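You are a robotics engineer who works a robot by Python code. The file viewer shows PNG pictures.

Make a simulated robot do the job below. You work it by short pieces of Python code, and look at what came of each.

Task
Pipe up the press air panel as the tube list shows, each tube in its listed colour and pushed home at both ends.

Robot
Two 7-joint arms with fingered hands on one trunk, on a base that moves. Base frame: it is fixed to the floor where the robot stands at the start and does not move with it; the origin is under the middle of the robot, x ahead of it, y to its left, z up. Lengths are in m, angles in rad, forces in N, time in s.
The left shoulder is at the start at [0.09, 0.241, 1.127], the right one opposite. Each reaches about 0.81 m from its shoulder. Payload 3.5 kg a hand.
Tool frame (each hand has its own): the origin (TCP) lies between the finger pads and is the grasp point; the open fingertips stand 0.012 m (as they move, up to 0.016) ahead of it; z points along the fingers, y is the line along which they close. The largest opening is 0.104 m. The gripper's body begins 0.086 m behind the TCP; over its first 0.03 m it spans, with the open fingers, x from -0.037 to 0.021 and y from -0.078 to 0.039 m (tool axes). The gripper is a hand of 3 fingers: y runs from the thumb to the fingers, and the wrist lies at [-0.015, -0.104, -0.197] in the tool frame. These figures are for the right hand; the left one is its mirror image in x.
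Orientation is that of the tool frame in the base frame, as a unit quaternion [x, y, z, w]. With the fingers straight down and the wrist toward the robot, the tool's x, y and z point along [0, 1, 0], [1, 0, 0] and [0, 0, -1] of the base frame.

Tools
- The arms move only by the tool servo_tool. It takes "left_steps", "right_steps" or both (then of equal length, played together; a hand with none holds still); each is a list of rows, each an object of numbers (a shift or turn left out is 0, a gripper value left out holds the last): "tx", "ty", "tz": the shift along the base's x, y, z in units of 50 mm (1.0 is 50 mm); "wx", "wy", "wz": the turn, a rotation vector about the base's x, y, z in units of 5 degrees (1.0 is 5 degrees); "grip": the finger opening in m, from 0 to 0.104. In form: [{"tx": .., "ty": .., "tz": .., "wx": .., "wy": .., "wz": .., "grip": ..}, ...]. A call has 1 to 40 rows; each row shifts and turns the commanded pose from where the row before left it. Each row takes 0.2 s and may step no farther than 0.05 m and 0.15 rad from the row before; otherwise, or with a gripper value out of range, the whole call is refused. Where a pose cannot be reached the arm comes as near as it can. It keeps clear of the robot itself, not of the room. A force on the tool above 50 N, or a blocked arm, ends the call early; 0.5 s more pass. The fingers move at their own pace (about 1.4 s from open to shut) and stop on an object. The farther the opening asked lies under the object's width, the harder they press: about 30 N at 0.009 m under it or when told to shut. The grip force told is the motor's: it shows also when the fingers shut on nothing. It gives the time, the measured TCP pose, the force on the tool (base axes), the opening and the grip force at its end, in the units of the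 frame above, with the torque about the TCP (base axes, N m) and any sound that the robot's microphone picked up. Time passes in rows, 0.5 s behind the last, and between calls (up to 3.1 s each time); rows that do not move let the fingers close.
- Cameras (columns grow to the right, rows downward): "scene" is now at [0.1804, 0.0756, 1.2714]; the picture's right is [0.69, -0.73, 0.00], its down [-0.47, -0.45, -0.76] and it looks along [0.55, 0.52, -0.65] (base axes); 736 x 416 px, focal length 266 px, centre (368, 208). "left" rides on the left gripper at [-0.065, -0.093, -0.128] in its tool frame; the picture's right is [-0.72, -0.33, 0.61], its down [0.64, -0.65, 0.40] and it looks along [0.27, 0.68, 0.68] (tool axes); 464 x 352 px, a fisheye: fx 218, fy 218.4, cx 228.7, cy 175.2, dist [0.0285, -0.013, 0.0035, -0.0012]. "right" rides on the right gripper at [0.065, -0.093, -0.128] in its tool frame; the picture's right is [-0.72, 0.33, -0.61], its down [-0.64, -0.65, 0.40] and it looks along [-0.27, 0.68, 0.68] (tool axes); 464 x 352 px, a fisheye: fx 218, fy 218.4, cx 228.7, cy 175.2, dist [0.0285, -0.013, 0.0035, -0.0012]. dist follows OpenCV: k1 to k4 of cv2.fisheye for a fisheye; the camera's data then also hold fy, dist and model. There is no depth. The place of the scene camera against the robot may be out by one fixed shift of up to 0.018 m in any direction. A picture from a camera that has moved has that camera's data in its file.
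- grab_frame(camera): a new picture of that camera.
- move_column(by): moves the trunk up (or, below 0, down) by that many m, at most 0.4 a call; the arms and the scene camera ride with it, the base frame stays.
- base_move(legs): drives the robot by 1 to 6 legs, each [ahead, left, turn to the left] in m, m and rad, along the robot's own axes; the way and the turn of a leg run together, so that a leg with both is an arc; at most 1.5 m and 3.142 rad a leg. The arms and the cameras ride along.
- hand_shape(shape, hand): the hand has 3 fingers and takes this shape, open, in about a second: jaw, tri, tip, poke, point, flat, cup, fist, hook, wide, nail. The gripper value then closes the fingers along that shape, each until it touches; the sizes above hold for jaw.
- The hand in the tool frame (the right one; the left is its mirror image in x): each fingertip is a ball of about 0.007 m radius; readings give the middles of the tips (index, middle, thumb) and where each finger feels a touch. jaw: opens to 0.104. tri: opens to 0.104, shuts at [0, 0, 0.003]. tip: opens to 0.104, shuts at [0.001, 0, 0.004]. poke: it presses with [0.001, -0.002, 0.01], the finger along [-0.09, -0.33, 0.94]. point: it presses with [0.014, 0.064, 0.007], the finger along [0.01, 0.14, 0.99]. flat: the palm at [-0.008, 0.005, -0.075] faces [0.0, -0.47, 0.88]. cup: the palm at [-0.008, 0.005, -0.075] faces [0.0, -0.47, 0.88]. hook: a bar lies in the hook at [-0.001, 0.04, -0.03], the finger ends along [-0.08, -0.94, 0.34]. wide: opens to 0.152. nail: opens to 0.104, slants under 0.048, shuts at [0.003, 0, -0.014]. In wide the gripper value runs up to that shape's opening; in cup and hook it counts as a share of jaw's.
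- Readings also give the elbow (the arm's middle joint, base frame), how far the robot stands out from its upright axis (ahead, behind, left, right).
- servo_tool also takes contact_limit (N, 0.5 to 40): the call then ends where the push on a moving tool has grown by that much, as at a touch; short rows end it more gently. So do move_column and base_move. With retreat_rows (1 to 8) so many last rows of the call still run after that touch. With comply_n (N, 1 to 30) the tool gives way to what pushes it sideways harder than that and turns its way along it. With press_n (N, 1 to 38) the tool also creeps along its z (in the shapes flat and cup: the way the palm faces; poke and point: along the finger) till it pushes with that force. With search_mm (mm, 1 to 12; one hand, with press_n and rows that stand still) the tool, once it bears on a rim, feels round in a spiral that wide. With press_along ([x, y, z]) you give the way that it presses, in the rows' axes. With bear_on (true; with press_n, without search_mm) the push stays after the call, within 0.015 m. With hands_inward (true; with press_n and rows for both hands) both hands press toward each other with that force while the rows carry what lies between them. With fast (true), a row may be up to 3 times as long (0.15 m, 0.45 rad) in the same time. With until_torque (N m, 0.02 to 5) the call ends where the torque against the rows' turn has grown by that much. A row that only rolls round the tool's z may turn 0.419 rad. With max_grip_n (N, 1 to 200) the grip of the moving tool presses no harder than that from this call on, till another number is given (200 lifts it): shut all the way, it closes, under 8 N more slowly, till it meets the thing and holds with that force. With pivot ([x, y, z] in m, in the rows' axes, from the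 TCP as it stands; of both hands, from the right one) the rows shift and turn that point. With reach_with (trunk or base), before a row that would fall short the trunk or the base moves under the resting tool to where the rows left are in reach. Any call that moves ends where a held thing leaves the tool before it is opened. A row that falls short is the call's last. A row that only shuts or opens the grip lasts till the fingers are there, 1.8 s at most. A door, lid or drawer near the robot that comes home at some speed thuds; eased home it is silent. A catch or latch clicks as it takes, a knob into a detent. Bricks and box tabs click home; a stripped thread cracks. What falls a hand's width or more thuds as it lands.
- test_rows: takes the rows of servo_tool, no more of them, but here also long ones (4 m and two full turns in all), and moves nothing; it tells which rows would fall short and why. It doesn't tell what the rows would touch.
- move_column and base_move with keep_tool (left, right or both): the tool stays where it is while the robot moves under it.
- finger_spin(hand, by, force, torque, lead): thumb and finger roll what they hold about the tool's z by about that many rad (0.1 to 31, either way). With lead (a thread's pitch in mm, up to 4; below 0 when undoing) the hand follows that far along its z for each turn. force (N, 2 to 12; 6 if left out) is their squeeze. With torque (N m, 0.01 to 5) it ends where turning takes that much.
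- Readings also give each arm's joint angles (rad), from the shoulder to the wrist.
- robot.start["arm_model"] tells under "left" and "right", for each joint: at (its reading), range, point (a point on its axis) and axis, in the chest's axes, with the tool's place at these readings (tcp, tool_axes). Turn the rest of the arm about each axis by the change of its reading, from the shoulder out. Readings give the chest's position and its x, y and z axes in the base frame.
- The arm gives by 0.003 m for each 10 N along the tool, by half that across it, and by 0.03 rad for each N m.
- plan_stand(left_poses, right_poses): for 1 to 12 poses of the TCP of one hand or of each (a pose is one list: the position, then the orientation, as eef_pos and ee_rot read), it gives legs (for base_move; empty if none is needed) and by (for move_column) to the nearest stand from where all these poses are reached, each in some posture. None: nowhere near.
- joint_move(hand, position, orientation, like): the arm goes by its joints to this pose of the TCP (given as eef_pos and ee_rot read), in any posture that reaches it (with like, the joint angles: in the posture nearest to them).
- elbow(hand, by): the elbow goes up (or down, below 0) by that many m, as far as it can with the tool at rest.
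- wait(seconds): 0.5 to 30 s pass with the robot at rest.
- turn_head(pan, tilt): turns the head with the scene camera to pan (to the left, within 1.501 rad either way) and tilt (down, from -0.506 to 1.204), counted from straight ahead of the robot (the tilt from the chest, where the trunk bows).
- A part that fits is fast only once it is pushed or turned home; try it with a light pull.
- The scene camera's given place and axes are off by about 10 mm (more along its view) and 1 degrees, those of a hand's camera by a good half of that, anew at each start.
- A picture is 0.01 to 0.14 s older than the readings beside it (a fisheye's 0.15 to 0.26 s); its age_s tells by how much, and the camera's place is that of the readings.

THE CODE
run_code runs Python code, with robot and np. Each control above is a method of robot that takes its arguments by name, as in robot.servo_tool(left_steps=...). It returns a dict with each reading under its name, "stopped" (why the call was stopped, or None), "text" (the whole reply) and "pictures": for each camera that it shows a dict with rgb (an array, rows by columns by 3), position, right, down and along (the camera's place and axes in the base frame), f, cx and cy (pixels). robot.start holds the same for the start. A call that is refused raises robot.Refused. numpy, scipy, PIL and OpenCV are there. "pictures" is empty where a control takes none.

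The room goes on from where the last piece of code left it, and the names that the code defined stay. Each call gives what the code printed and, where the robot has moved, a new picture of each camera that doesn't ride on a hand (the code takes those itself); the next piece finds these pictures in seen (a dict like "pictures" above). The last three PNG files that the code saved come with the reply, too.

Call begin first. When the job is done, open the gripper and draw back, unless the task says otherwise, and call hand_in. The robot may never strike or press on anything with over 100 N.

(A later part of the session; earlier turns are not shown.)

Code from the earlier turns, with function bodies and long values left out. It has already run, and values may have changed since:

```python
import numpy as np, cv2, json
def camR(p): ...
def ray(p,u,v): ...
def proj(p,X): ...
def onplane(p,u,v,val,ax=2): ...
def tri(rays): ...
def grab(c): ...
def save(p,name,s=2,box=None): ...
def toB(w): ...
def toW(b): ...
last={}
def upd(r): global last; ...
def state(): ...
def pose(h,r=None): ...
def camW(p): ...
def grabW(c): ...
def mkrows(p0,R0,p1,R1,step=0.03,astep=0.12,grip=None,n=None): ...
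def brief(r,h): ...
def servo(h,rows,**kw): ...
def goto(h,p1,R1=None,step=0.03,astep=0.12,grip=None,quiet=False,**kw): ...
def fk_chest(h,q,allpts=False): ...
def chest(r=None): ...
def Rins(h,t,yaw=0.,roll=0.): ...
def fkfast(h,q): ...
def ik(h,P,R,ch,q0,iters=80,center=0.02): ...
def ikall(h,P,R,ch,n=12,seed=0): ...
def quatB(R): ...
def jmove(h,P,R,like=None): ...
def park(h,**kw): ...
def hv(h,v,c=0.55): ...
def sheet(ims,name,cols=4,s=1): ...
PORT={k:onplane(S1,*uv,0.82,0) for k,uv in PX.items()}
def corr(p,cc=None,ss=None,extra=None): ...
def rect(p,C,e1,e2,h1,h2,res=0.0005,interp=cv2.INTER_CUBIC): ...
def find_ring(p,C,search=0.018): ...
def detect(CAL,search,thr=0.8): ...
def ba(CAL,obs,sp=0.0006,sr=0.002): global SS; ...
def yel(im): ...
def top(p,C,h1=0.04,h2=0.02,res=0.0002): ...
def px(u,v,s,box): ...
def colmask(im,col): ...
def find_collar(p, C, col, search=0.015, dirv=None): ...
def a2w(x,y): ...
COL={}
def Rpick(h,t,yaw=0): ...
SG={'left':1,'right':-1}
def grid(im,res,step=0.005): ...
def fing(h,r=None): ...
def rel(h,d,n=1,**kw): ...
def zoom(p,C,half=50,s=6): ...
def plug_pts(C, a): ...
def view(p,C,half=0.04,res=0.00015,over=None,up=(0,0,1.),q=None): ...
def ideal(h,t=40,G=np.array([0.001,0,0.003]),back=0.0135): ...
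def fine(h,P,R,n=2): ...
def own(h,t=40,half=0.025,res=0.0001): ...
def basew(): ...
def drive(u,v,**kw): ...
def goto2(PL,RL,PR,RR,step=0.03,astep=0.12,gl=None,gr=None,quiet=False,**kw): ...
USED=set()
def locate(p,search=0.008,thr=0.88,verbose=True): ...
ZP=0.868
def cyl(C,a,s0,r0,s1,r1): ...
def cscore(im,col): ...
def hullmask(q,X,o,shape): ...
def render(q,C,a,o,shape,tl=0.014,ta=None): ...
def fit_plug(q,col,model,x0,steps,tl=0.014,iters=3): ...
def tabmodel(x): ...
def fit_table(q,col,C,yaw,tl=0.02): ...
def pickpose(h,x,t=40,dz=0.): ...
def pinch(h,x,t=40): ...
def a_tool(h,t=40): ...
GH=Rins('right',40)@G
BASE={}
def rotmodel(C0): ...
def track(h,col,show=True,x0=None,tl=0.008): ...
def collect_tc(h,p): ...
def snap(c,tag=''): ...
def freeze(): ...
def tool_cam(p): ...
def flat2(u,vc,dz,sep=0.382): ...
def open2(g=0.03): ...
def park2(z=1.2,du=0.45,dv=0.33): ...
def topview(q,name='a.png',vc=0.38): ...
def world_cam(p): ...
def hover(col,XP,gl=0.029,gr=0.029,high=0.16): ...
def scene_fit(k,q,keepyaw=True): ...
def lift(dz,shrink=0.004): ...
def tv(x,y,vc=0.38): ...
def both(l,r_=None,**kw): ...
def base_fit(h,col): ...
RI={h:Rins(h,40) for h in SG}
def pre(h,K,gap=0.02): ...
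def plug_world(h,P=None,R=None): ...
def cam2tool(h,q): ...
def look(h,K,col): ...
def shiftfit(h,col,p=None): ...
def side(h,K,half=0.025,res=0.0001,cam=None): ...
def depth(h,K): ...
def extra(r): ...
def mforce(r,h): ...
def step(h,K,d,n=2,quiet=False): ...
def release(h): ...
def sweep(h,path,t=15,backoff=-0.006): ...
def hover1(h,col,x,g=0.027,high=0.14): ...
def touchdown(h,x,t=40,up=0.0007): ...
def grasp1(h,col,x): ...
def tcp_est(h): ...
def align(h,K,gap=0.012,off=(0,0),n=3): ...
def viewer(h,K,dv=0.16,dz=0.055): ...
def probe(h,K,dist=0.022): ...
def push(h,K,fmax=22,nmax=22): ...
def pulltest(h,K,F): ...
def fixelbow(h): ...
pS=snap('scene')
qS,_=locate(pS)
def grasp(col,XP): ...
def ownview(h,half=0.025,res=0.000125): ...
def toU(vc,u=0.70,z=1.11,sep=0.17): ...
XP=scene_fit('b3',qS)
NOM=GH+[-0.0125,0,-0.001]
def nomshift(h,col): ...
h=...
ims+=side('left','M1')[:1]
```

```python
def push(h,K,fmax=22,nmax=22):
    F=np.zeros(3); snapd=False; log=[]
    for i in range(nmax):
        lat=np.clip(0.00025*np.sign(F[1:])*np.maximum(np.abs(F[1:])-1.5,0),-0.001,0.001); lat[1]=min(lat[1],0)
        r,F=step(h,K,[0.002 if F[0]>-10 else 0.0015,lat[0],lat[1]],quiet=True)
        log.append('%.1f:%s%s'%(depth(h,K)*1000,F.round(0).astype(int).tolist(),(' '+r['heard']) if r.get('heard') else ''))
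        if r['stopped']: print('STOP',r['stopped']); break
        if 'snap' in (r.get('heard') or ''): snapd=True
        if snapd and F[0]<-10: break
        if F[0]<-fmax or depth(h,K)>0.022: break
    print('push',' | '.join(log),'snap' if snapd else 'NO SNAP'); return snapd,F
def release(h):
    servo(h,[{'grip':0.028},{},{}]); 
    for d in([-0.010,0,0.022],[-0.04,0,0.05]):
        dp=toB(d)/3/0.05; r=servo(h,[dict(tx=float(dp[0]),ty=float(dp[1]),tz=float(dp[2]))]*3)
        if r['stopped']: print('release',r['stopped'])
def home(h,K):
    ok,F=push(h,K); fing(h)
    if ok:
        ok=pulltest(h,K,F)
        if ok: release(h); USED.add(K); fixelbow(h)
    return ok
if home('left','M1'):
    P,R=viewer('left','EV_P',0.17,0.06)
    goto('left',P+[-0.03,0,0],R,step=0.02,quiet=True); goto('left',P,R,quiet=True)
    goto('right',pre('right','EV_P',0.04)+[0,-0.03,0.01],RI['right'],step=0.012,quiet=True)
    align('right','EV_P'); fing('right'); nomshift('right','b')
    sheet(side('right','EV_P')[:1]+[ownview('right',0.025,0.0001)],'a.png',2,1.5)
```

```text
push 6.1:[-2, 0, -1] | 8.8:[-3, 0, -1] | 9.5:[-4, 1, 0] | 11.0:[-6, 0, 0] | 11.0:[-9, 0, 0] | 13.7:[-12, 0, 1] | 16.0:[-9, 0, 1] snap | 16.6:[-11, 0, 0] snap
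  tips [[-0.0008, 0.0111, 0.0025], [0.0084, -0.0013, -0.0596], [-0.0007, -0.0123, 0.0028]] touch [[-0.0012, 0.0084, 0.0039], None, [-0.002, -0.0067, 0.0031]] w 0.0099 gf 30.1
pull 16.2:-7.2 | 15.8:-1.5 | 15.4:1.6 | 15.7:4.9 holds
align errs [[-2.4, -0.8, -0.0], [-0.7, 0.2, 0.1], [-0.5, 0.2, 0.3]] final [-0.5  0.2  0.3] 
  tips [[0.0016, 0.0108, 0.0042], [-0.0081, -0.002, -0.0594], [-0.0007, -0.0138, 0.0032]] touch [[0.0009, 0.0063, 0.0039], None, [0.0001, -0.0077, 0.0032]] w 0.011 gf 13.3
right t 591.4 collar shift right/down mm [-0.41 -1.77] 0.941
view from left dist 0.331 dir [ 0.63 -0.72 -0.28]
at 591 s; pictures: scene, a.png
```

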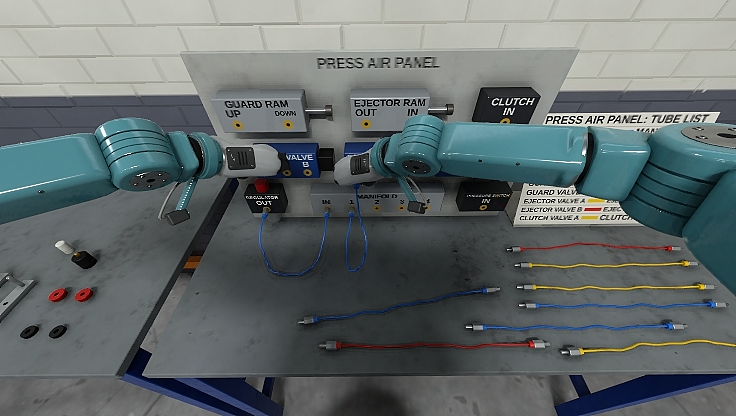

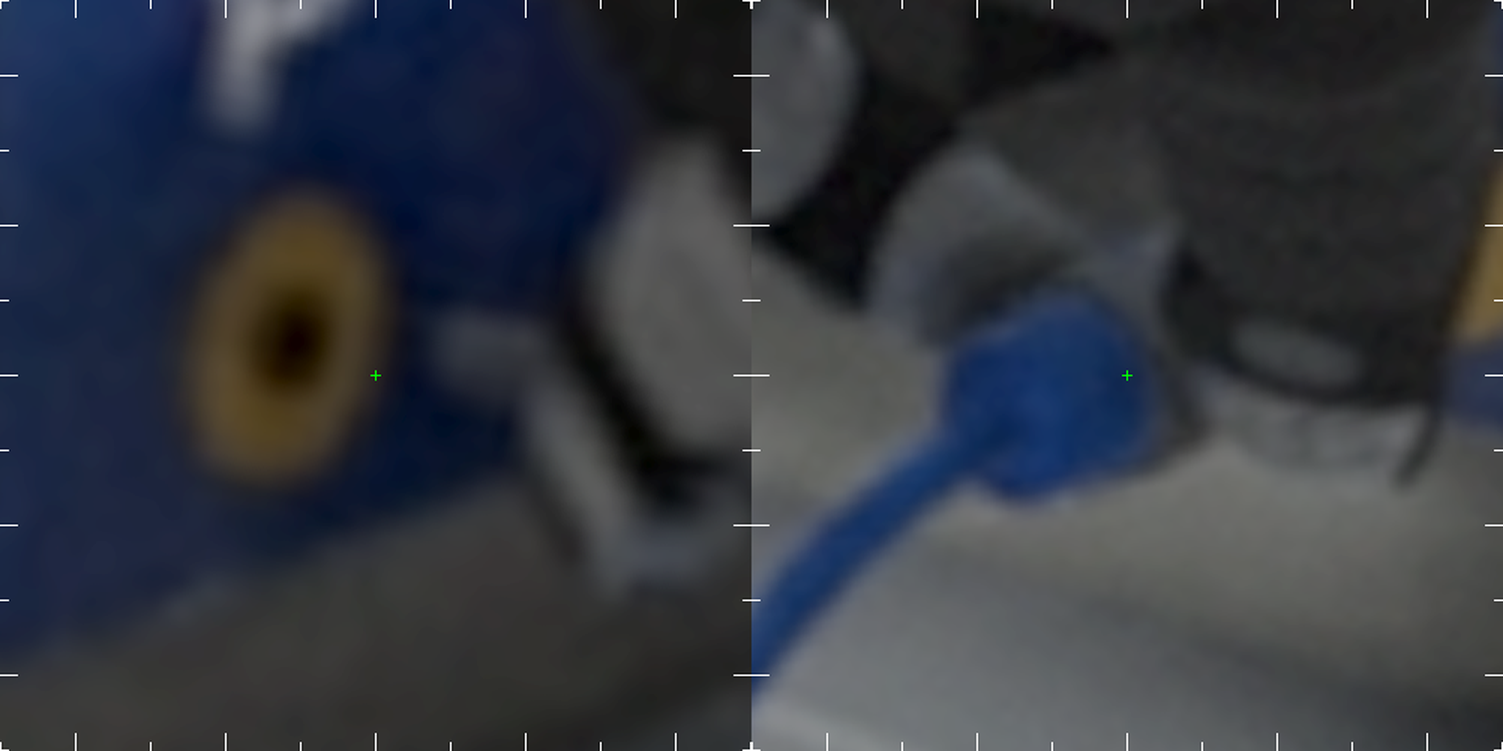

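```python
def nudge(h,d):
    dp=toB(d)/0.05; return servo(h,[dict(tx=float(dp[0]),ty=float(dp[1]),tz=float(dp[2])),{}])
nudge('right',[0,0,-0.0012]); d=probe('right','EV_P'); nomshift('right','b'); ims=side('right','EV_P')[:1]
if d>0.0035:
    ok=home('right','EV_P'); state(); ims+=side('right','EV_P')[:1]+side('right','M1',cam='left')[:1]
sheet(ims,'a.png',3,1.2)
```

```text
right t 594.8 pos [0.7835 0.6298 1.0674] F [0.2 0.2 0.2] w 0.0108 gf 17.9 stop stopped in row 11 (right hand): the force on the tool changed by as much as was asked; the commanded pose now lies on the row's line, as far along as the tool got
probe depth 3.6 lat [ 1.3 -1. ] 
right t 594.8 collar shift right/down mm [-0.06 -1.76] 0.911
view from left dist 0.332 dir [ 0.63 -0.72 -0.28]
push 4.2:[-1, 0, -1] | 6.1:[-2, 0, -1] | 7.1:[-3, 2, -1] | 8.3:[-5, 1, -1] | 9.5:[-4, 1, -1] | 10.0:[-7, 0, -1] | 11.8:[-10, 0, 0] | 12.3:[-12, -2, 0] | 13.5:[-14, -2, 0] | 13.9:[-16, -3, -1] | 16.2:[-13, -2, -1] snap snap
  tips [[0.0007, 0.0108, 0.005], [-0.0081, -0.002, -0.0594], [0.0025, -0.013, 0.0024]] touch [[0.0008, 0.0074, 0.0041], None, [0.0021, -0.0091, 0.0027]] w 0.0095 gf 29.6
pull 15.6:-8.1 | 17.2:-4.1 | 16.2:-1.8 | 15.8:2.3 | 14.3:4.8 holds
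view from left dist 0.332 dir [ 0.63 -0.72 -0.28]
view from left dist 0.373 dir [ 0.56 -0.6  -0.57]
at 612 s; pictures: scene, a.png
```

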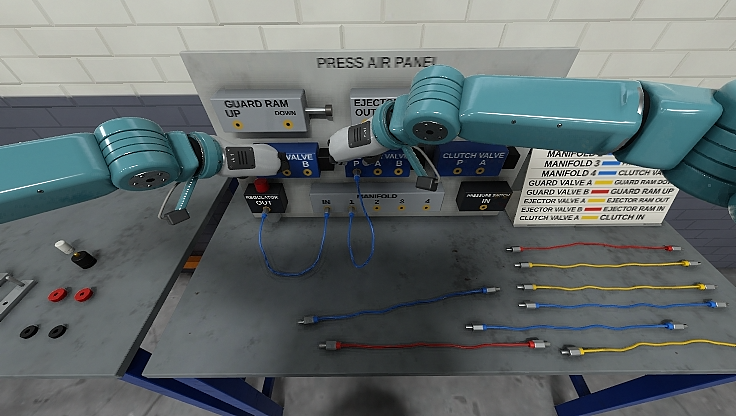

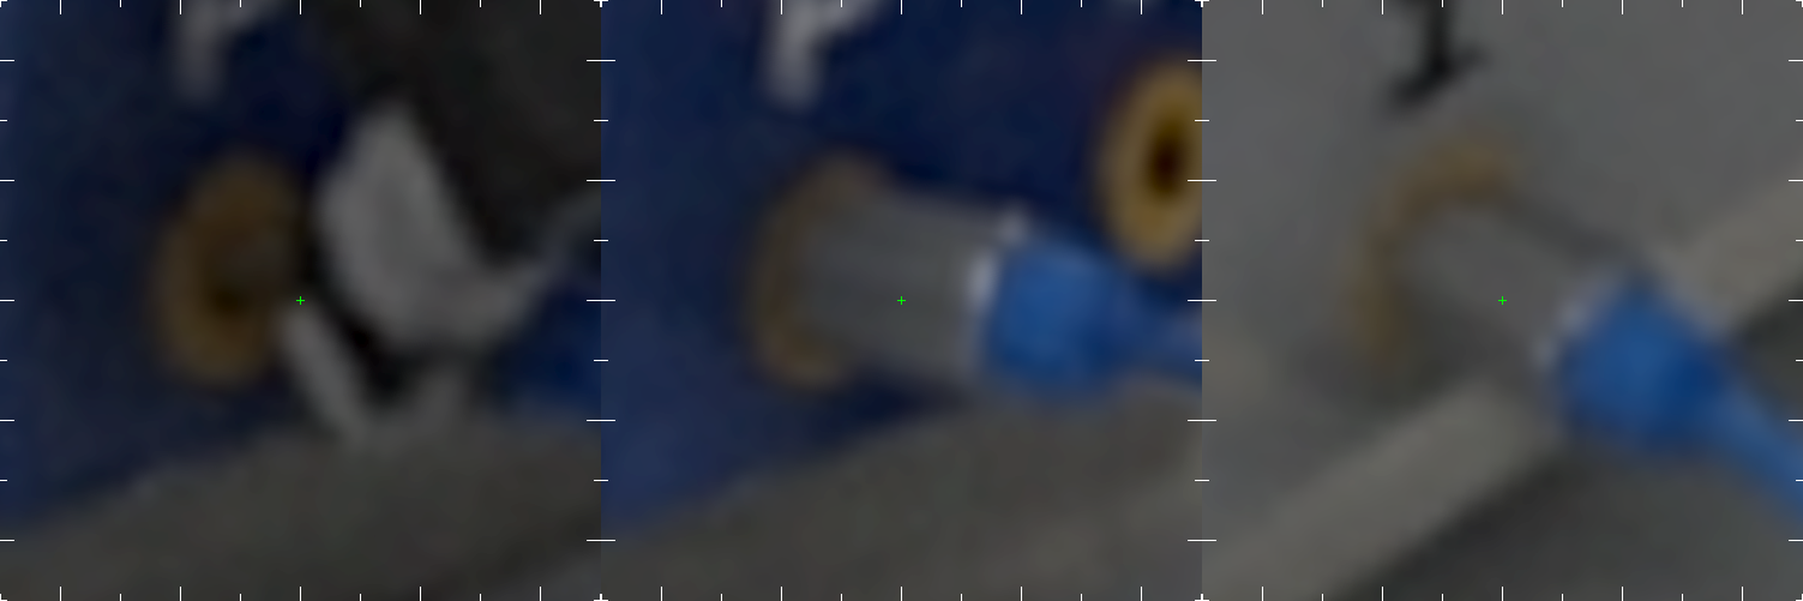

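```python
def leave(z=1.24):
    pl,pr=pose('left')[0],pose('right')[0]; b=basew()
    m=0.5*(pl[1]+pr[1]); s=max(0.12,0.5*(pl[1]-pr[1]))
    goto2([min(pl[0],0.68),m+s,max(z,pl[2])],RI['left'],[min(pr[0],0.68),m-s,max(z,pr[2])],RI['right'],quiet=True)
    park2(z=z,du=0.44)
def survey(u,v):
    global qS,pS
    drive(u,v); state(); pS=snap('scene'); qS,_=locate(pS); topview(qS); print(last['left_joint angles'],last['right_joint angles'])
leave(1.2); survey(0.07,0.53)
im,X=rect(qS,[0.58,0.53,ZP],[0,-1,0],[-1,0,0],0.26,0.07,0.0003); save(im,'b.png',1)
```

```text
base [ 0.0649  0.5256 -0.0026] None
locate scene 16 extra mm/mrad [ 0.1  0.1  0.5 -0.3  0.8 -0.3] mean off [0.  0.2 0.1] rms 0.03
[1.813, 1.421, -1.546, 2.255, 1.215, -1.08, -0.024] [1.747, 1.414, -1.471, 2.283, 1.199, -1.108, 0.01]
at 618 s; pictures: scene, a.png, b.png
```

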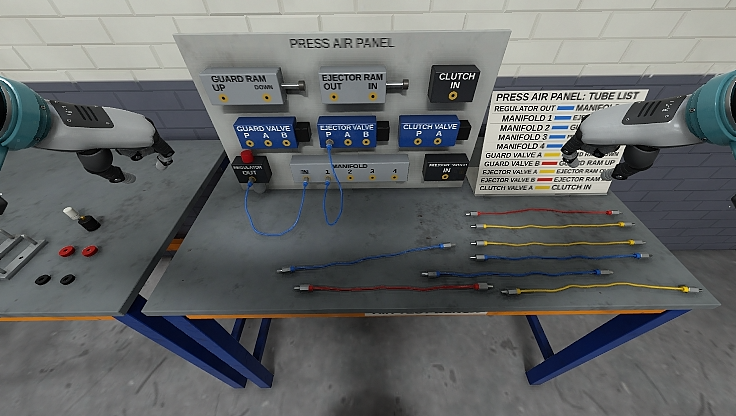

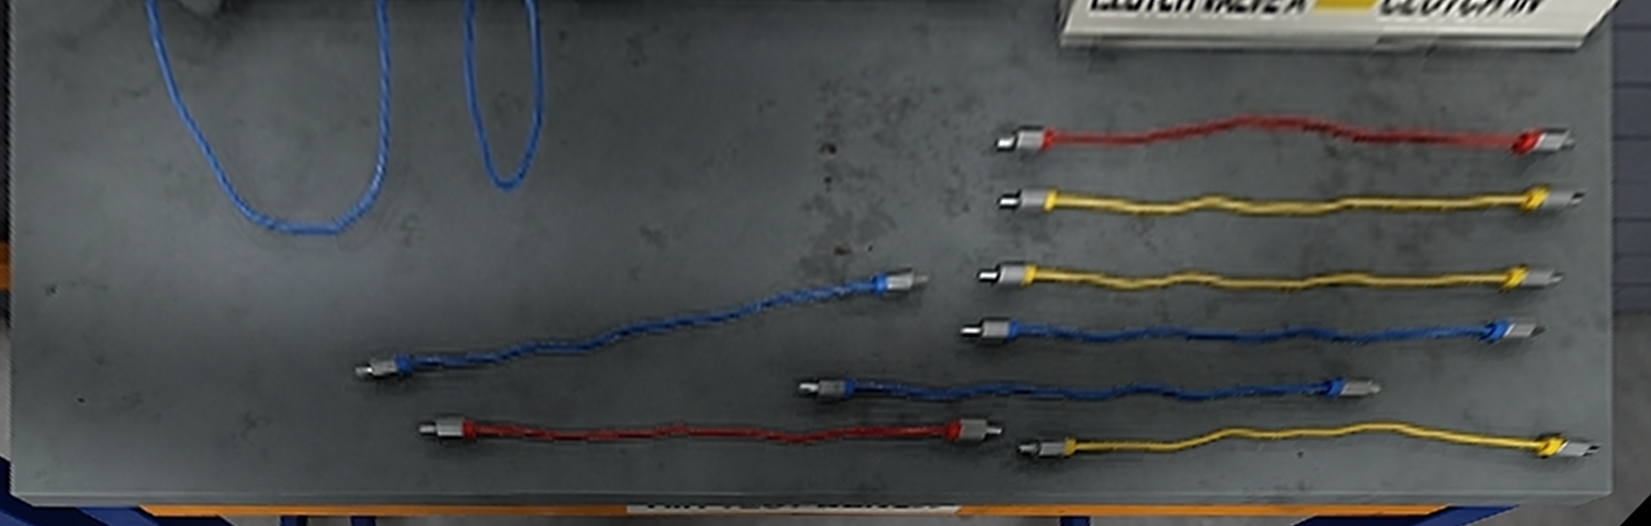

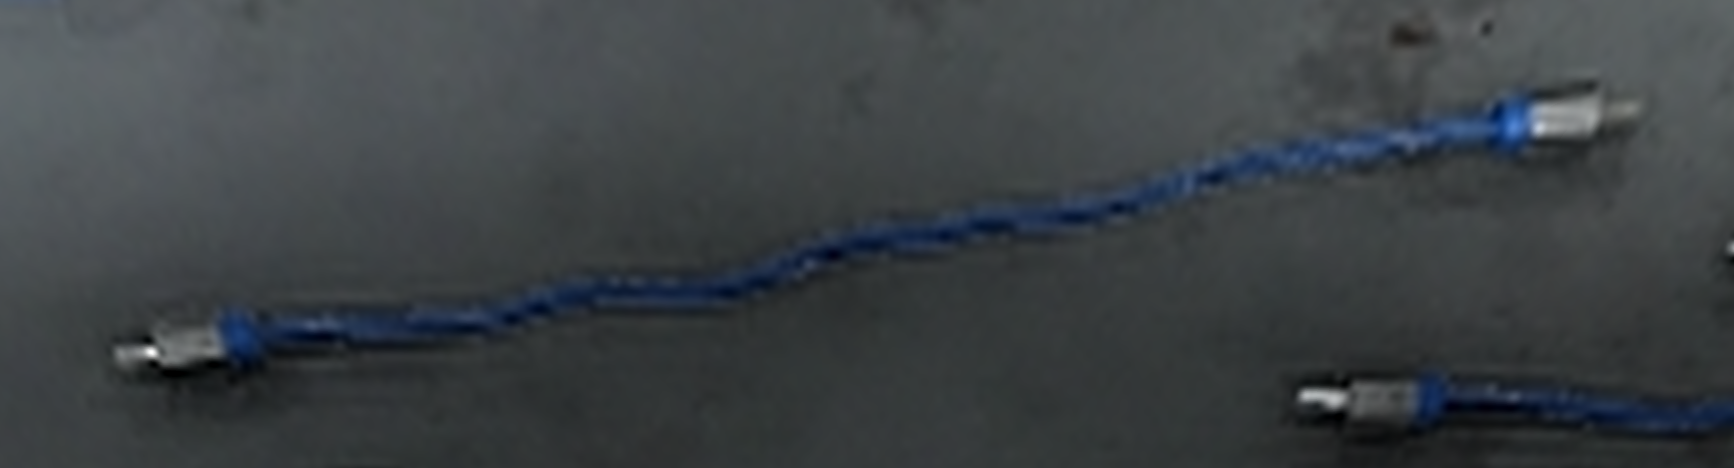

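```python
def grasp(col,XP,gn=12):
    goto2(*pickpose('left',XP['left'],dz=0.012),*pickpose('right',XP['right'],dz=0.012),step=0.01,quiet=True)
    for h in SG: touchdown(h,XP[h])
    print('z',[round(float(pose(h)[0][2]),4) for h in SG])
    both([{'grip':0.023}]); r=both([{'grip':0.0},{},{},{},{},{}],max_grip_n=gn)
    for h in SG: brief(r,h); fing(h)
    state()
    for h in SG: BASE[h]=base_fit(h,col)[0]
COL['b2']={'left':tv(402,365),'right':tv(882,283)}
XP=scene_fit('b2',qS,False); XP['left'][2]=np.radians(97.5); XP['right'][2]=np.radians(-83)
ims=hover('b',XP,0.028,0.028); grasp('b',XP); lift(0.10,0.008); state()
for h in SG: nomshift(h,'b')
ims+=[ownview(h) for h in SG]; sheet(ims,'a.png',4)
```

```text
b2 left [0.5482 0.7175] 97.2 0.962
b2 right [0.6125 0.3371] -83.2 0.957
[1.208, 0.314, -1.859, 1.489, 0.445, -1.723, 1.318] [1.194, 0.344, -1.782, 1.367, 0.307, -1.436, 1.045]
left hand-cam shift [-0.8 -0.1] dyaw -2.0 0.979
right hand-cam shift [ 1.3 -0.4] dyaw 1.4 0.985
left touch z 0.8702 True xy err [-0.7  1.1]
right touch z 0.8717 True xy err [ 0.6 -0.3]
z [0.871, 0.8717]
left t 632.8 pos [0.5471 0.7292 0.8714] F [0.6 0.3 0.4] w 0.0098 gf 4.9 stop stopped in row 1 (left hand): the held thing left the tool; the commanded pose is now the measured one
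  tips [[0.0004, 0.0143, 0.0047], [0.0083, -0.0041, -0.0474], [0.0001, -0.0139, 0.0033]] touch [[-0.0003, 0.0095, 0.0054], None, [0.0003, -0.0077, 0.004]] w 0.0098 gf 4.9
right t 632.8 pos [0.6155 0.3261 0.8718] F [-0.9  0.2  0.8] w 0.0144 gf 2.3 stop stopped in row 1 (left hand): the held thing left the tool; the commanded pose is now the measured one
  tips [[0.0003, 0.0136, 0.0036], [-0.0084, -0.0039, -0.047], [0.0004, -0.015, 0.0027]] touch [[0.0011, 0.0072, 0.0058], None, [0.0014, -0.0081, 0.0033]] w 0.0144 gf 2.3
left base collar rel pinch [-11.3  -0.9   0. ] tube yaw -2.6 sc 0.973
right base collar rel pinch [-14.    0.5  -0.2] tube yaw -1.8 sc 0.973
  tips [[-0.0011, 0.0124, 0.0043], [0.0084, -0.002, -0.057], [0.0001, -0.0125, 0.0032]] touch [[-0.0008, 0.0083, 0.0033], None, [-0.0003, -0.0073, 0.0034]] w 0.0108 gf 12.1
  tips [[0.0006, 0.0124, 0.0024], [-0.0082, -0.0029, -0.0581], [0.0005, -0.013, 0.0018]] touch [[0.0003, 0.0076, 0.004], None, [0.0005, -0.0088, 0.0032]] w 0.0155 gf 12.0
left t 637.0 collar shift right/down mm [ 0.07 -1.29] 0.948
right t 637.0 collar shift right/down mm [-1.31 -0.23] 0.949
at 637 s; pictures: scene, a.png
```

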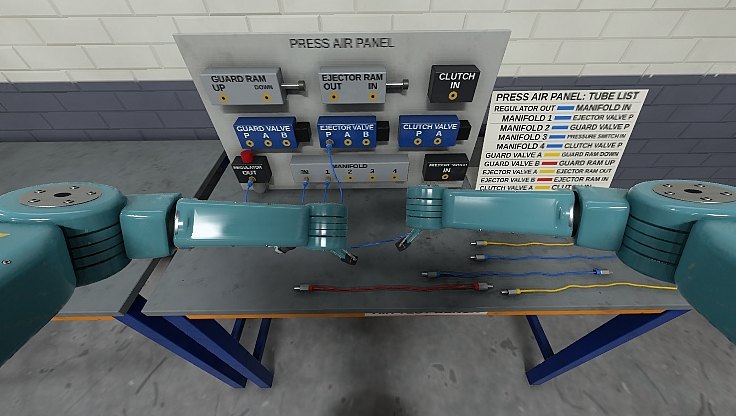

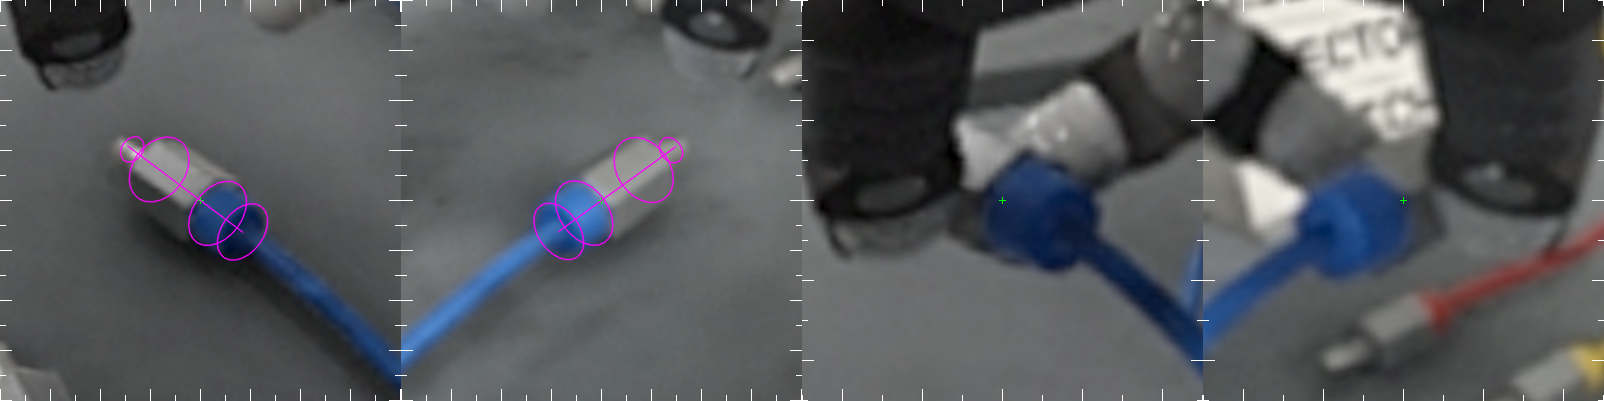

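```python
goto2(*flat2(0.58,0.53,0.16,0.37),step=0.015,quiet=True)
toU(0.53,sep=0.2); drive(0.10,0.68); 
goto2([0.66,0.76,1.13],RI['left'],[0.66,0.54,1.11],RI['right'],quiet=True); drive(0.19,0.70)
goto2([0.745,0.765,1.06],Rins('left',48,5),pre('right','M2',0.035)+[0,-0.04,0.06],RI['right'],step=0.015,quiet=True)
goto2([0.752,0.765,1.005],Rins('left',52,8),pre('right','M2',0.02)+[0,-0.035,0.005],RI['right'],step=0.012,quiet=True)
align('right','M2')
for h in SG: fing(h); nomshift(h,'b')
save(snap('right'),'b.png',2)
sheet(side('right','M2')[:1]+[ownview('right',0.025,0.0001)],'a.png',2,1.2)
```

```text
base [ 0.1028  0.6822 -0.0046] None
base [0.1915 0.7017 0.0064] None
align errs [[1.6, -0.5, -0.2], [0.6, 0.5, -0.3], [0.7, 0.5, -0.2]] final [-0.8 -0.3  0.3] 
  tips [[-0.0011, 0.0124, 0.0043], [0.0084, -0.002, -0.057], [-0.0008, -0.0142, 0.0024]] touch [[-0.001, 0.0069, 0.0038], None, [-0.001, -0.0084, 0.0031]] w 0.0104 gf 11.5
left t 654.6 collar shift right/down mm [-0.25 -0.15] 0.964
  tips [[0.0006, 0.0124, 0.0024], [-0.0082, -0.0029, -0.0581], [0.0009, -0.0126, 0.0023]] touch [[0.0015, 0.0078, 0.0042], None, [0.0011, -0.0077, 0.0028]] w 0.0154 gf 11.7
right t 654.6 collar shift right/down mm [-2.04  0.16] 0.967
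view from left dist 0.347 dir [ 0.61 -0.74 -0.27]
at 655 s; pictures: scene, b.png, a.png
```

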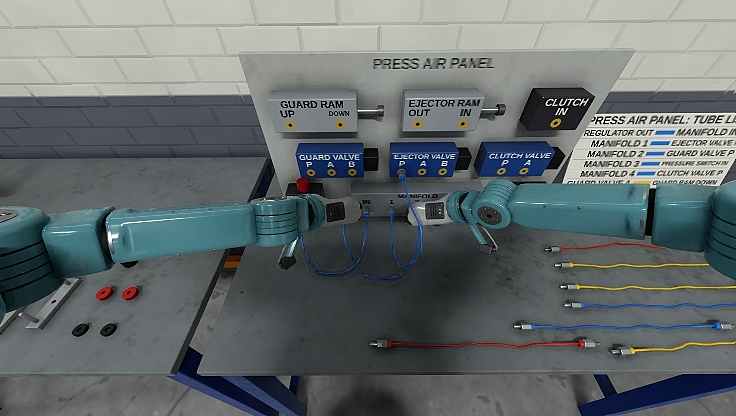

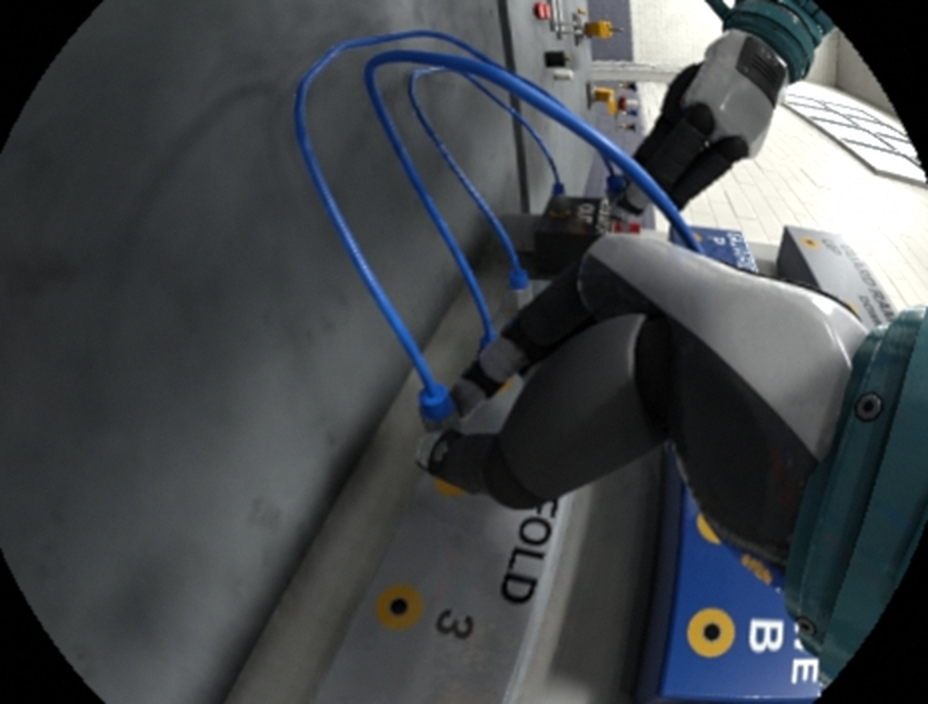

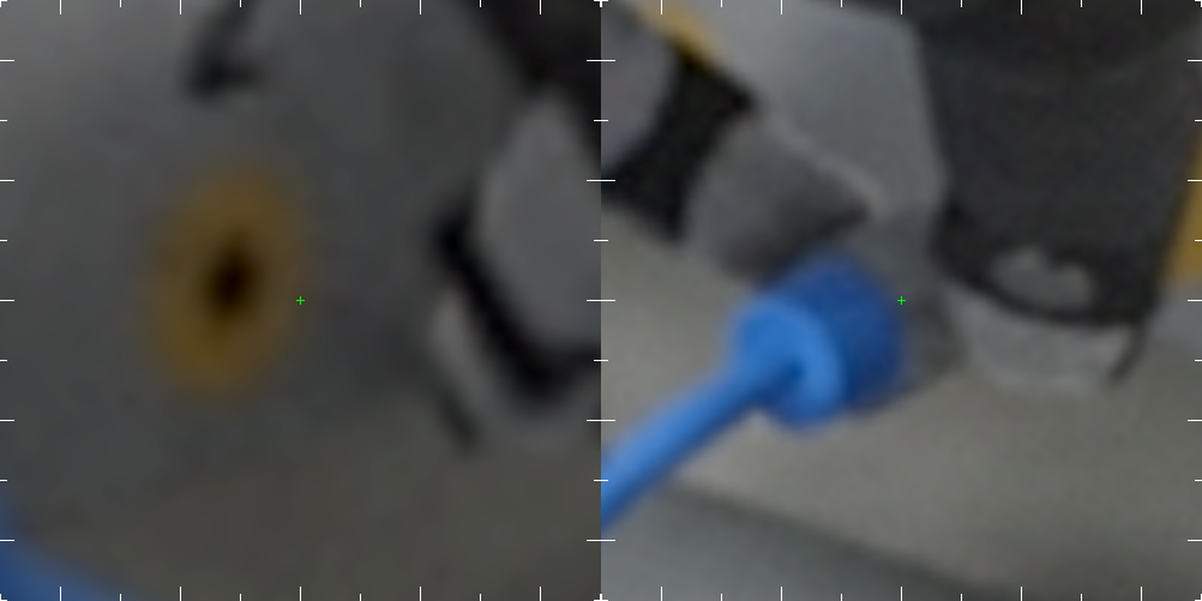

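```python
def firm(h,gn=24): r=servo(h,[{'grip':0.0},{},{}],max_grip_n=gn); print('firm',r[h+'_grip_force'],r['stopped'] or '')
def insert(h,K,col):
    d=probe(h,K); nomshift(h,col); ims=side(h,K)[:1]; ok=False
    if d>0.0035:
        firm(h); ok=home(h,K); state(); ims+=side(h,K)[:1]+side(h,K,cam=h)[:1]
    else: ims+=side(h,K)[1:]+[ownview(h,0.025,0.0001)]
    sheet(ims,'a.png',3,1.2); return ok
ok=insert('right','M2','b')
```

```text
right t 657.7 pos [0.7845 0.5797 0.9497] F [-0.6  0.  -0.5] w 0.0154 gf 12.3 stop stopped in row 11 (right hand): the force on the tool changed by as much as was asked; the commanded pose now lies on the row's line, as far along as the tool got
probe depth 4.6 lat [-0.8  1. ] 
right t 657.7 collar shift right/down mm [-2.47  0.47] 0.971
view from left dist 0.347 dir [ 0.61 -0.74 -0.27]
firm 24.4 
push 7.5:[-1, 0, -1] | 8.4:[-2, 1, 0] | 11.5:[-3, 1, 3] | 12.9:[-3, 0, 3] | 14.8:[-5, 1, 4] | 18.1:[-2, 1, 4] | 18.5:[-4, -1, 3] | 18.9:[-8, -2, 5] | 19.0:[-10, -2, 5] | 19.9:[-14, -3, 5] | 20.0:[-17, -3, 6] | 20.1:[-21, -2, 7] | 20.2:[-23, -3, 9] NO SNAP
  tips [[0.0018, 0.0041, 0.0037], [-0.0091, -0.0028, -0.0589], [0.002, -0.0036, 0.0026]] touch None w 0.0002 gf 23.7
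view from left dist 0.349 dir [ 0.61 -0.74 -0.27]
view from right dist 0.181 dir [ 0.76  0.53 -0.37]
at 672 s; pictures: scene, a.png
```

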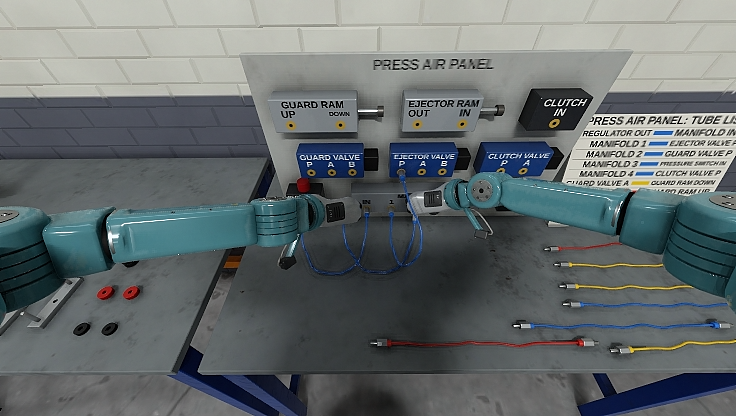

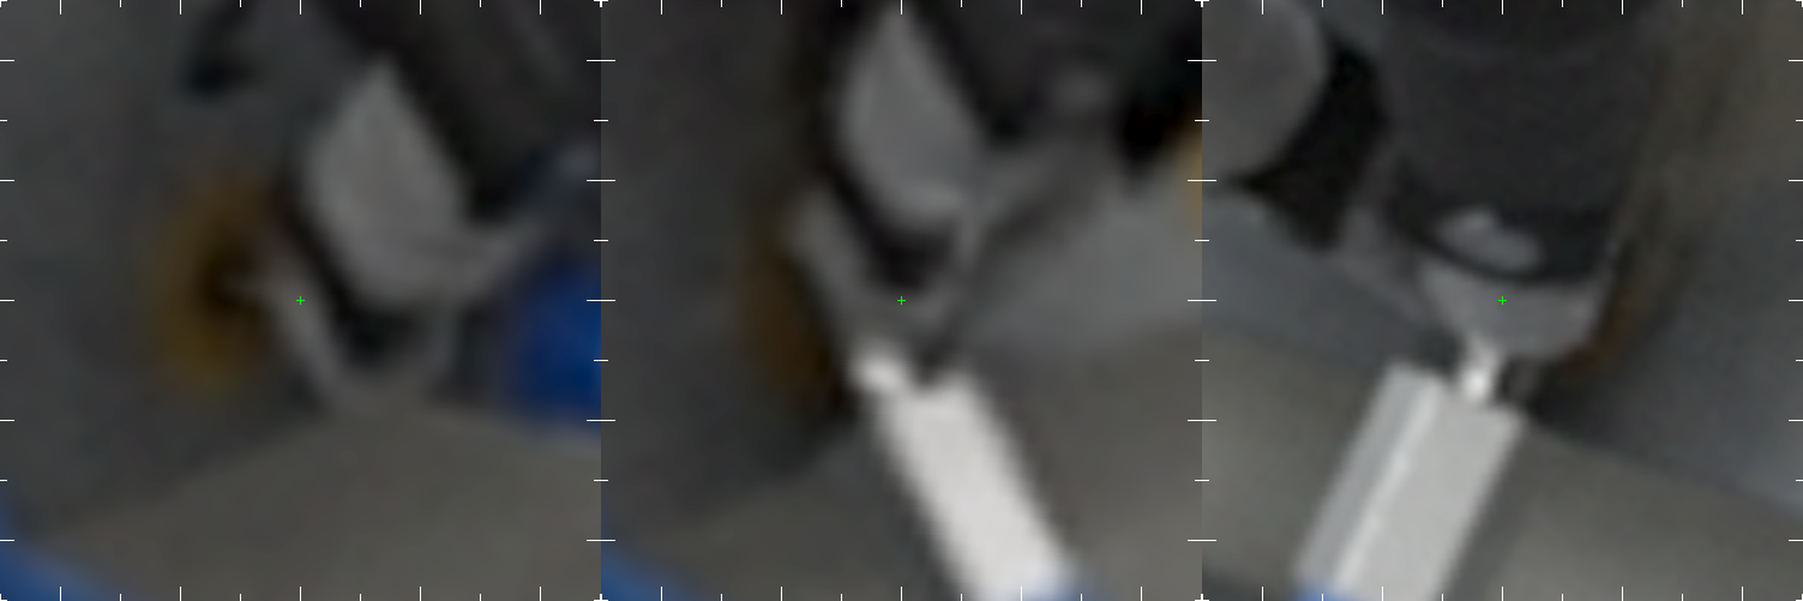

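```python
h='right'
rel(h,[-0.018,0,0.002],6); rel(h,[-0.02,-0.02,0.03],4); servo(h,[{'grip':0.028}],max_grip_n=12)
rel(h,[-0.03,-0.05,0.05],4); state(); fing('left')
save(snap('right'),'a.png',2); save(snap('scene'),'b.png',4,(280,140,520,320))
```

```text
right t 672.2 pos [0.7994 0.5774 0.9495] F [-5.9  0.1  0.5] w 0.0002 gf 24.3 stop stopped in row 1 (right hand): the held thing left the tool; the commanded pose is now the measured one
right t 673.4 pos [0.7818 0.559  0.9779] F [0.8 0.  0.6] w 0.0002 gf 24.3 stop None
right t 676.4 pos [0.7525 0.5094 1.0275] F [0.3 0.1 0.6] w 0.0284 gf 0.0 stop None
  tips [[-0.0012, 0.0119, 0.0042], [0.0084, -0.002, -0.057], [-0.0007, -0.0139, 0.0026]] touch [[0.0002, 0.008, 0.0041], None, [-0.0005, -0.0078, 0.0036]] w 0.0112 gf 11.9
at 677 s; pictures: scene, a.png, b.png
```

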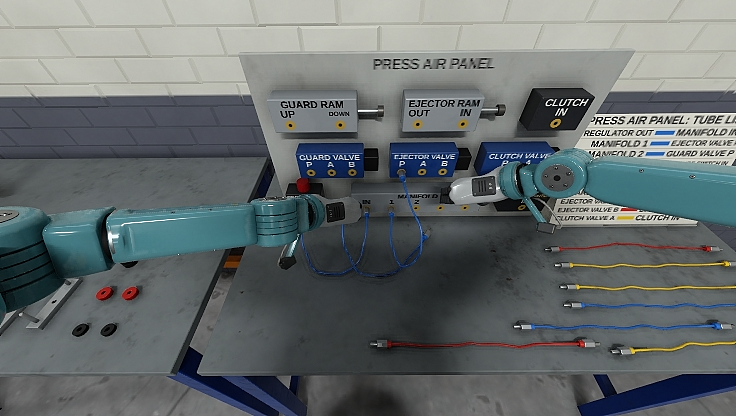

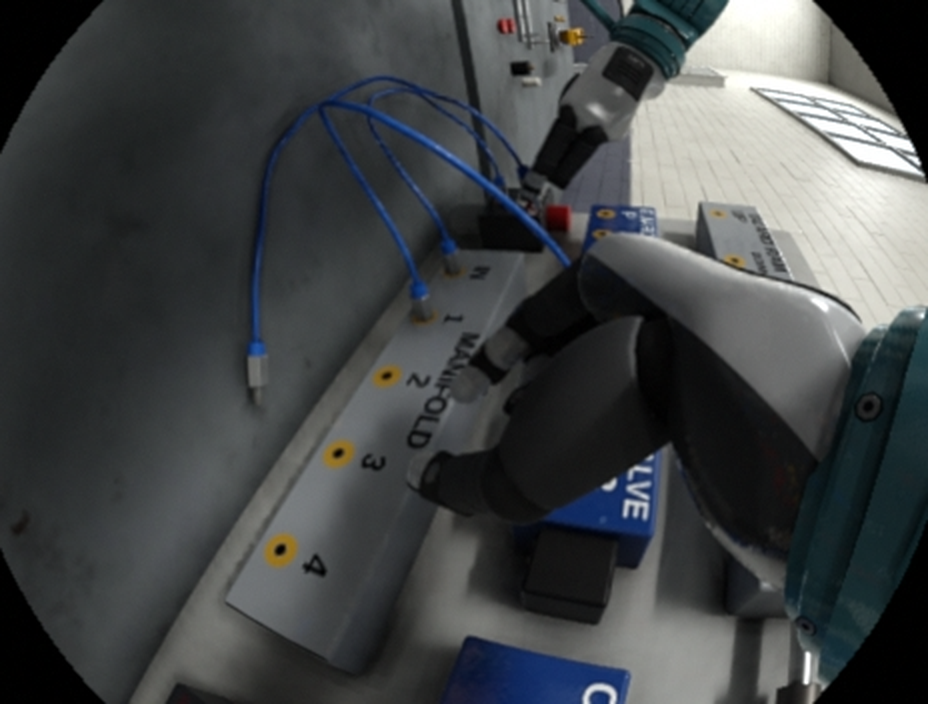

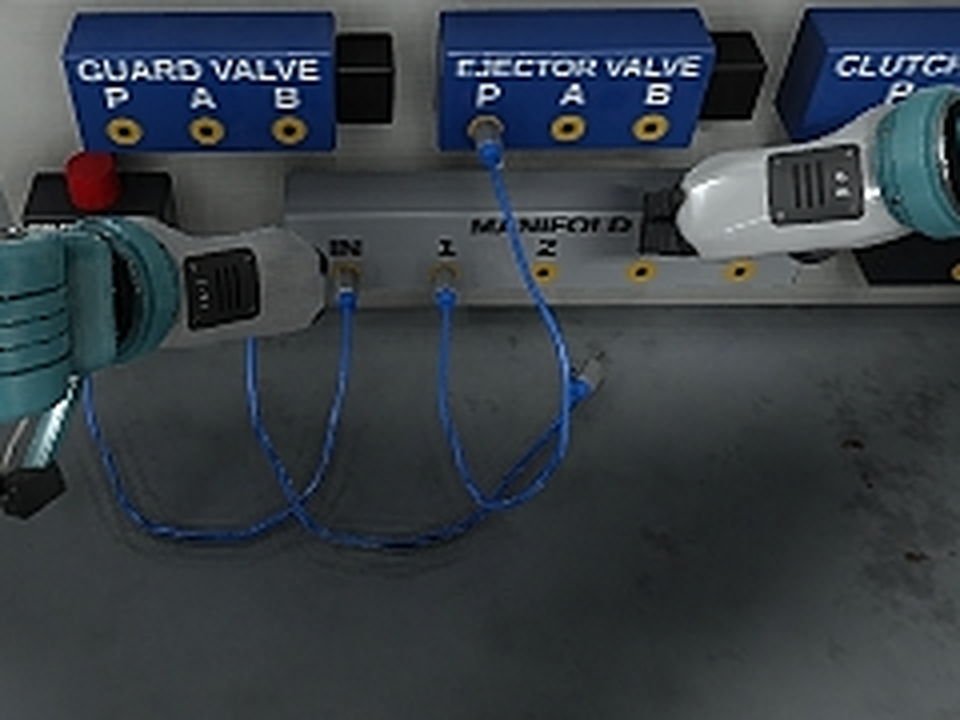

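```python
goto('right',[0.68,0.42,1.12],RI['right'],quiet=True); park('right',quiet=True)
goto('left',[0.68,0.80,1.03],Rins('left',40,25),step=0.015,quiet=True)
goto('left',[0.61,0.85,1.0],Rins('left',40,60),step=0.012,astep=0.06,quiet=True); fing('left')
drive(0.12,0.72)
goto('left',[0.575,0.90,0.95],Rins('left',40,90),step=0.012,astep=0.06); fing('left')
state(); pS=snap('scene'); qS,_=locate(pS); topview(qS)
```

```text
tips [[-0.0012, 0.0119, 0.0042], [0.0084, -0.002, -0.057], [-0.0007, -0.0125, 0.003]] touch [[-0.0011, 0.0082, 0.0041], None, [-0.0006, -0.0079, 0.0038]] w 0.01 gf 12.1
base [0.1205 0.7214 0.0084] None
left t 689.5 pos [0.575  0.8998 0.9527] F [0.3 0.6 0.5] w 0.0106 gf 11.6 stop None
  tips [[-0.0012, 0.0119, 0.0042], [0.0084, -0.002, -0.057], [0.0004, -0.0124, 0.003]] touch [[-0.0008, 0.0079, 0.0041], None, [0.0007, -0.0078, 0.0041]] w 0.0106 gf 11.6
locate scene 15 extra mm/mrad [ 0.2 -0.3  0.2  0.2  0.4  0.1] mean off [0.  0.2 0.1] rms 0.03
at 690 s; pictures: scene, a.png
```

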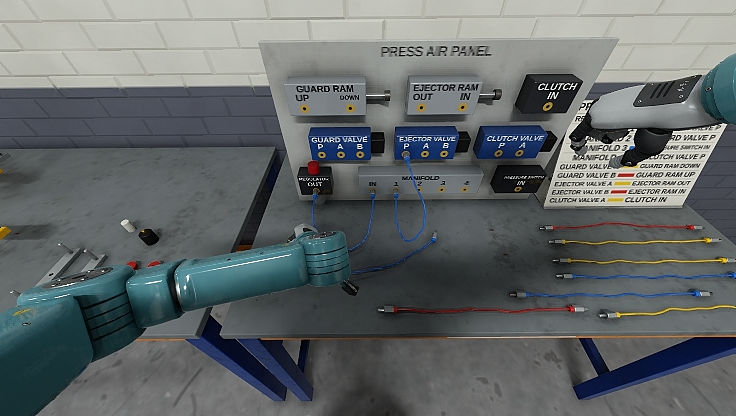

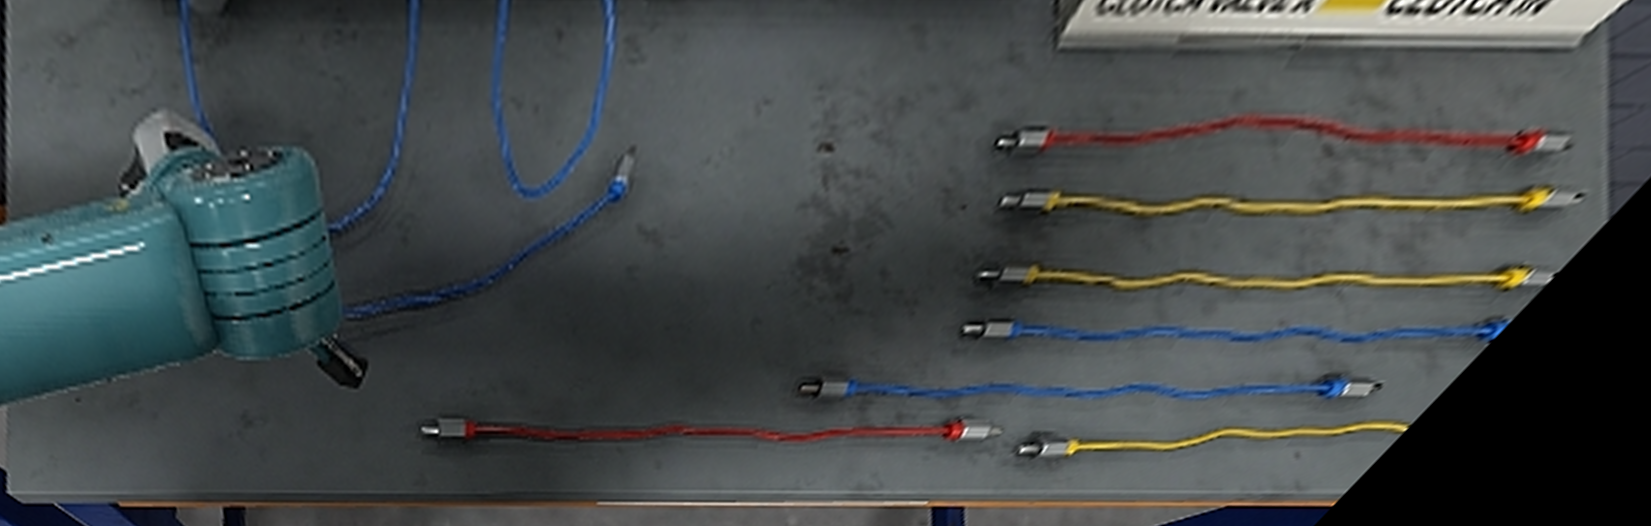

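```python
Rl=Rins('left',40,90)
goto('left',[0.57,0.88,1.08],Rl,step=0.012,quiet=True)
goto('left',[0.575,0.78,1.27],Rl,step=0.012,quiet=True); drive(0.10,0.56); goto('left',[0.575,0.62,1.27],Rl,step=0.01); fing('left')
upd(robot.wait(seconds=4)); save(snap('right'),'a.png',2); save(snap('left'),'b.png',2)
```

```text
base [ 0.0943  0.5519 -0.0046] None
left t 699.4 pos [0.5759 0.6216 1.2698] F [ 0.8 -0.3 -0.6] w 0.0113 gf 11.8 stop None
  tips [[-0.0012, 0.0119, 0.0042], [0.0084, -0.002, -0.057], [0.0004, -0.0124, 0.003]] touch [[-0.0011, 0.008, 0.0041], None, [-0.0007, -0.008, 0.0038]] w 0.0113 gf 11.8
at 703 s; pictures: scene, a.png, b.png
```

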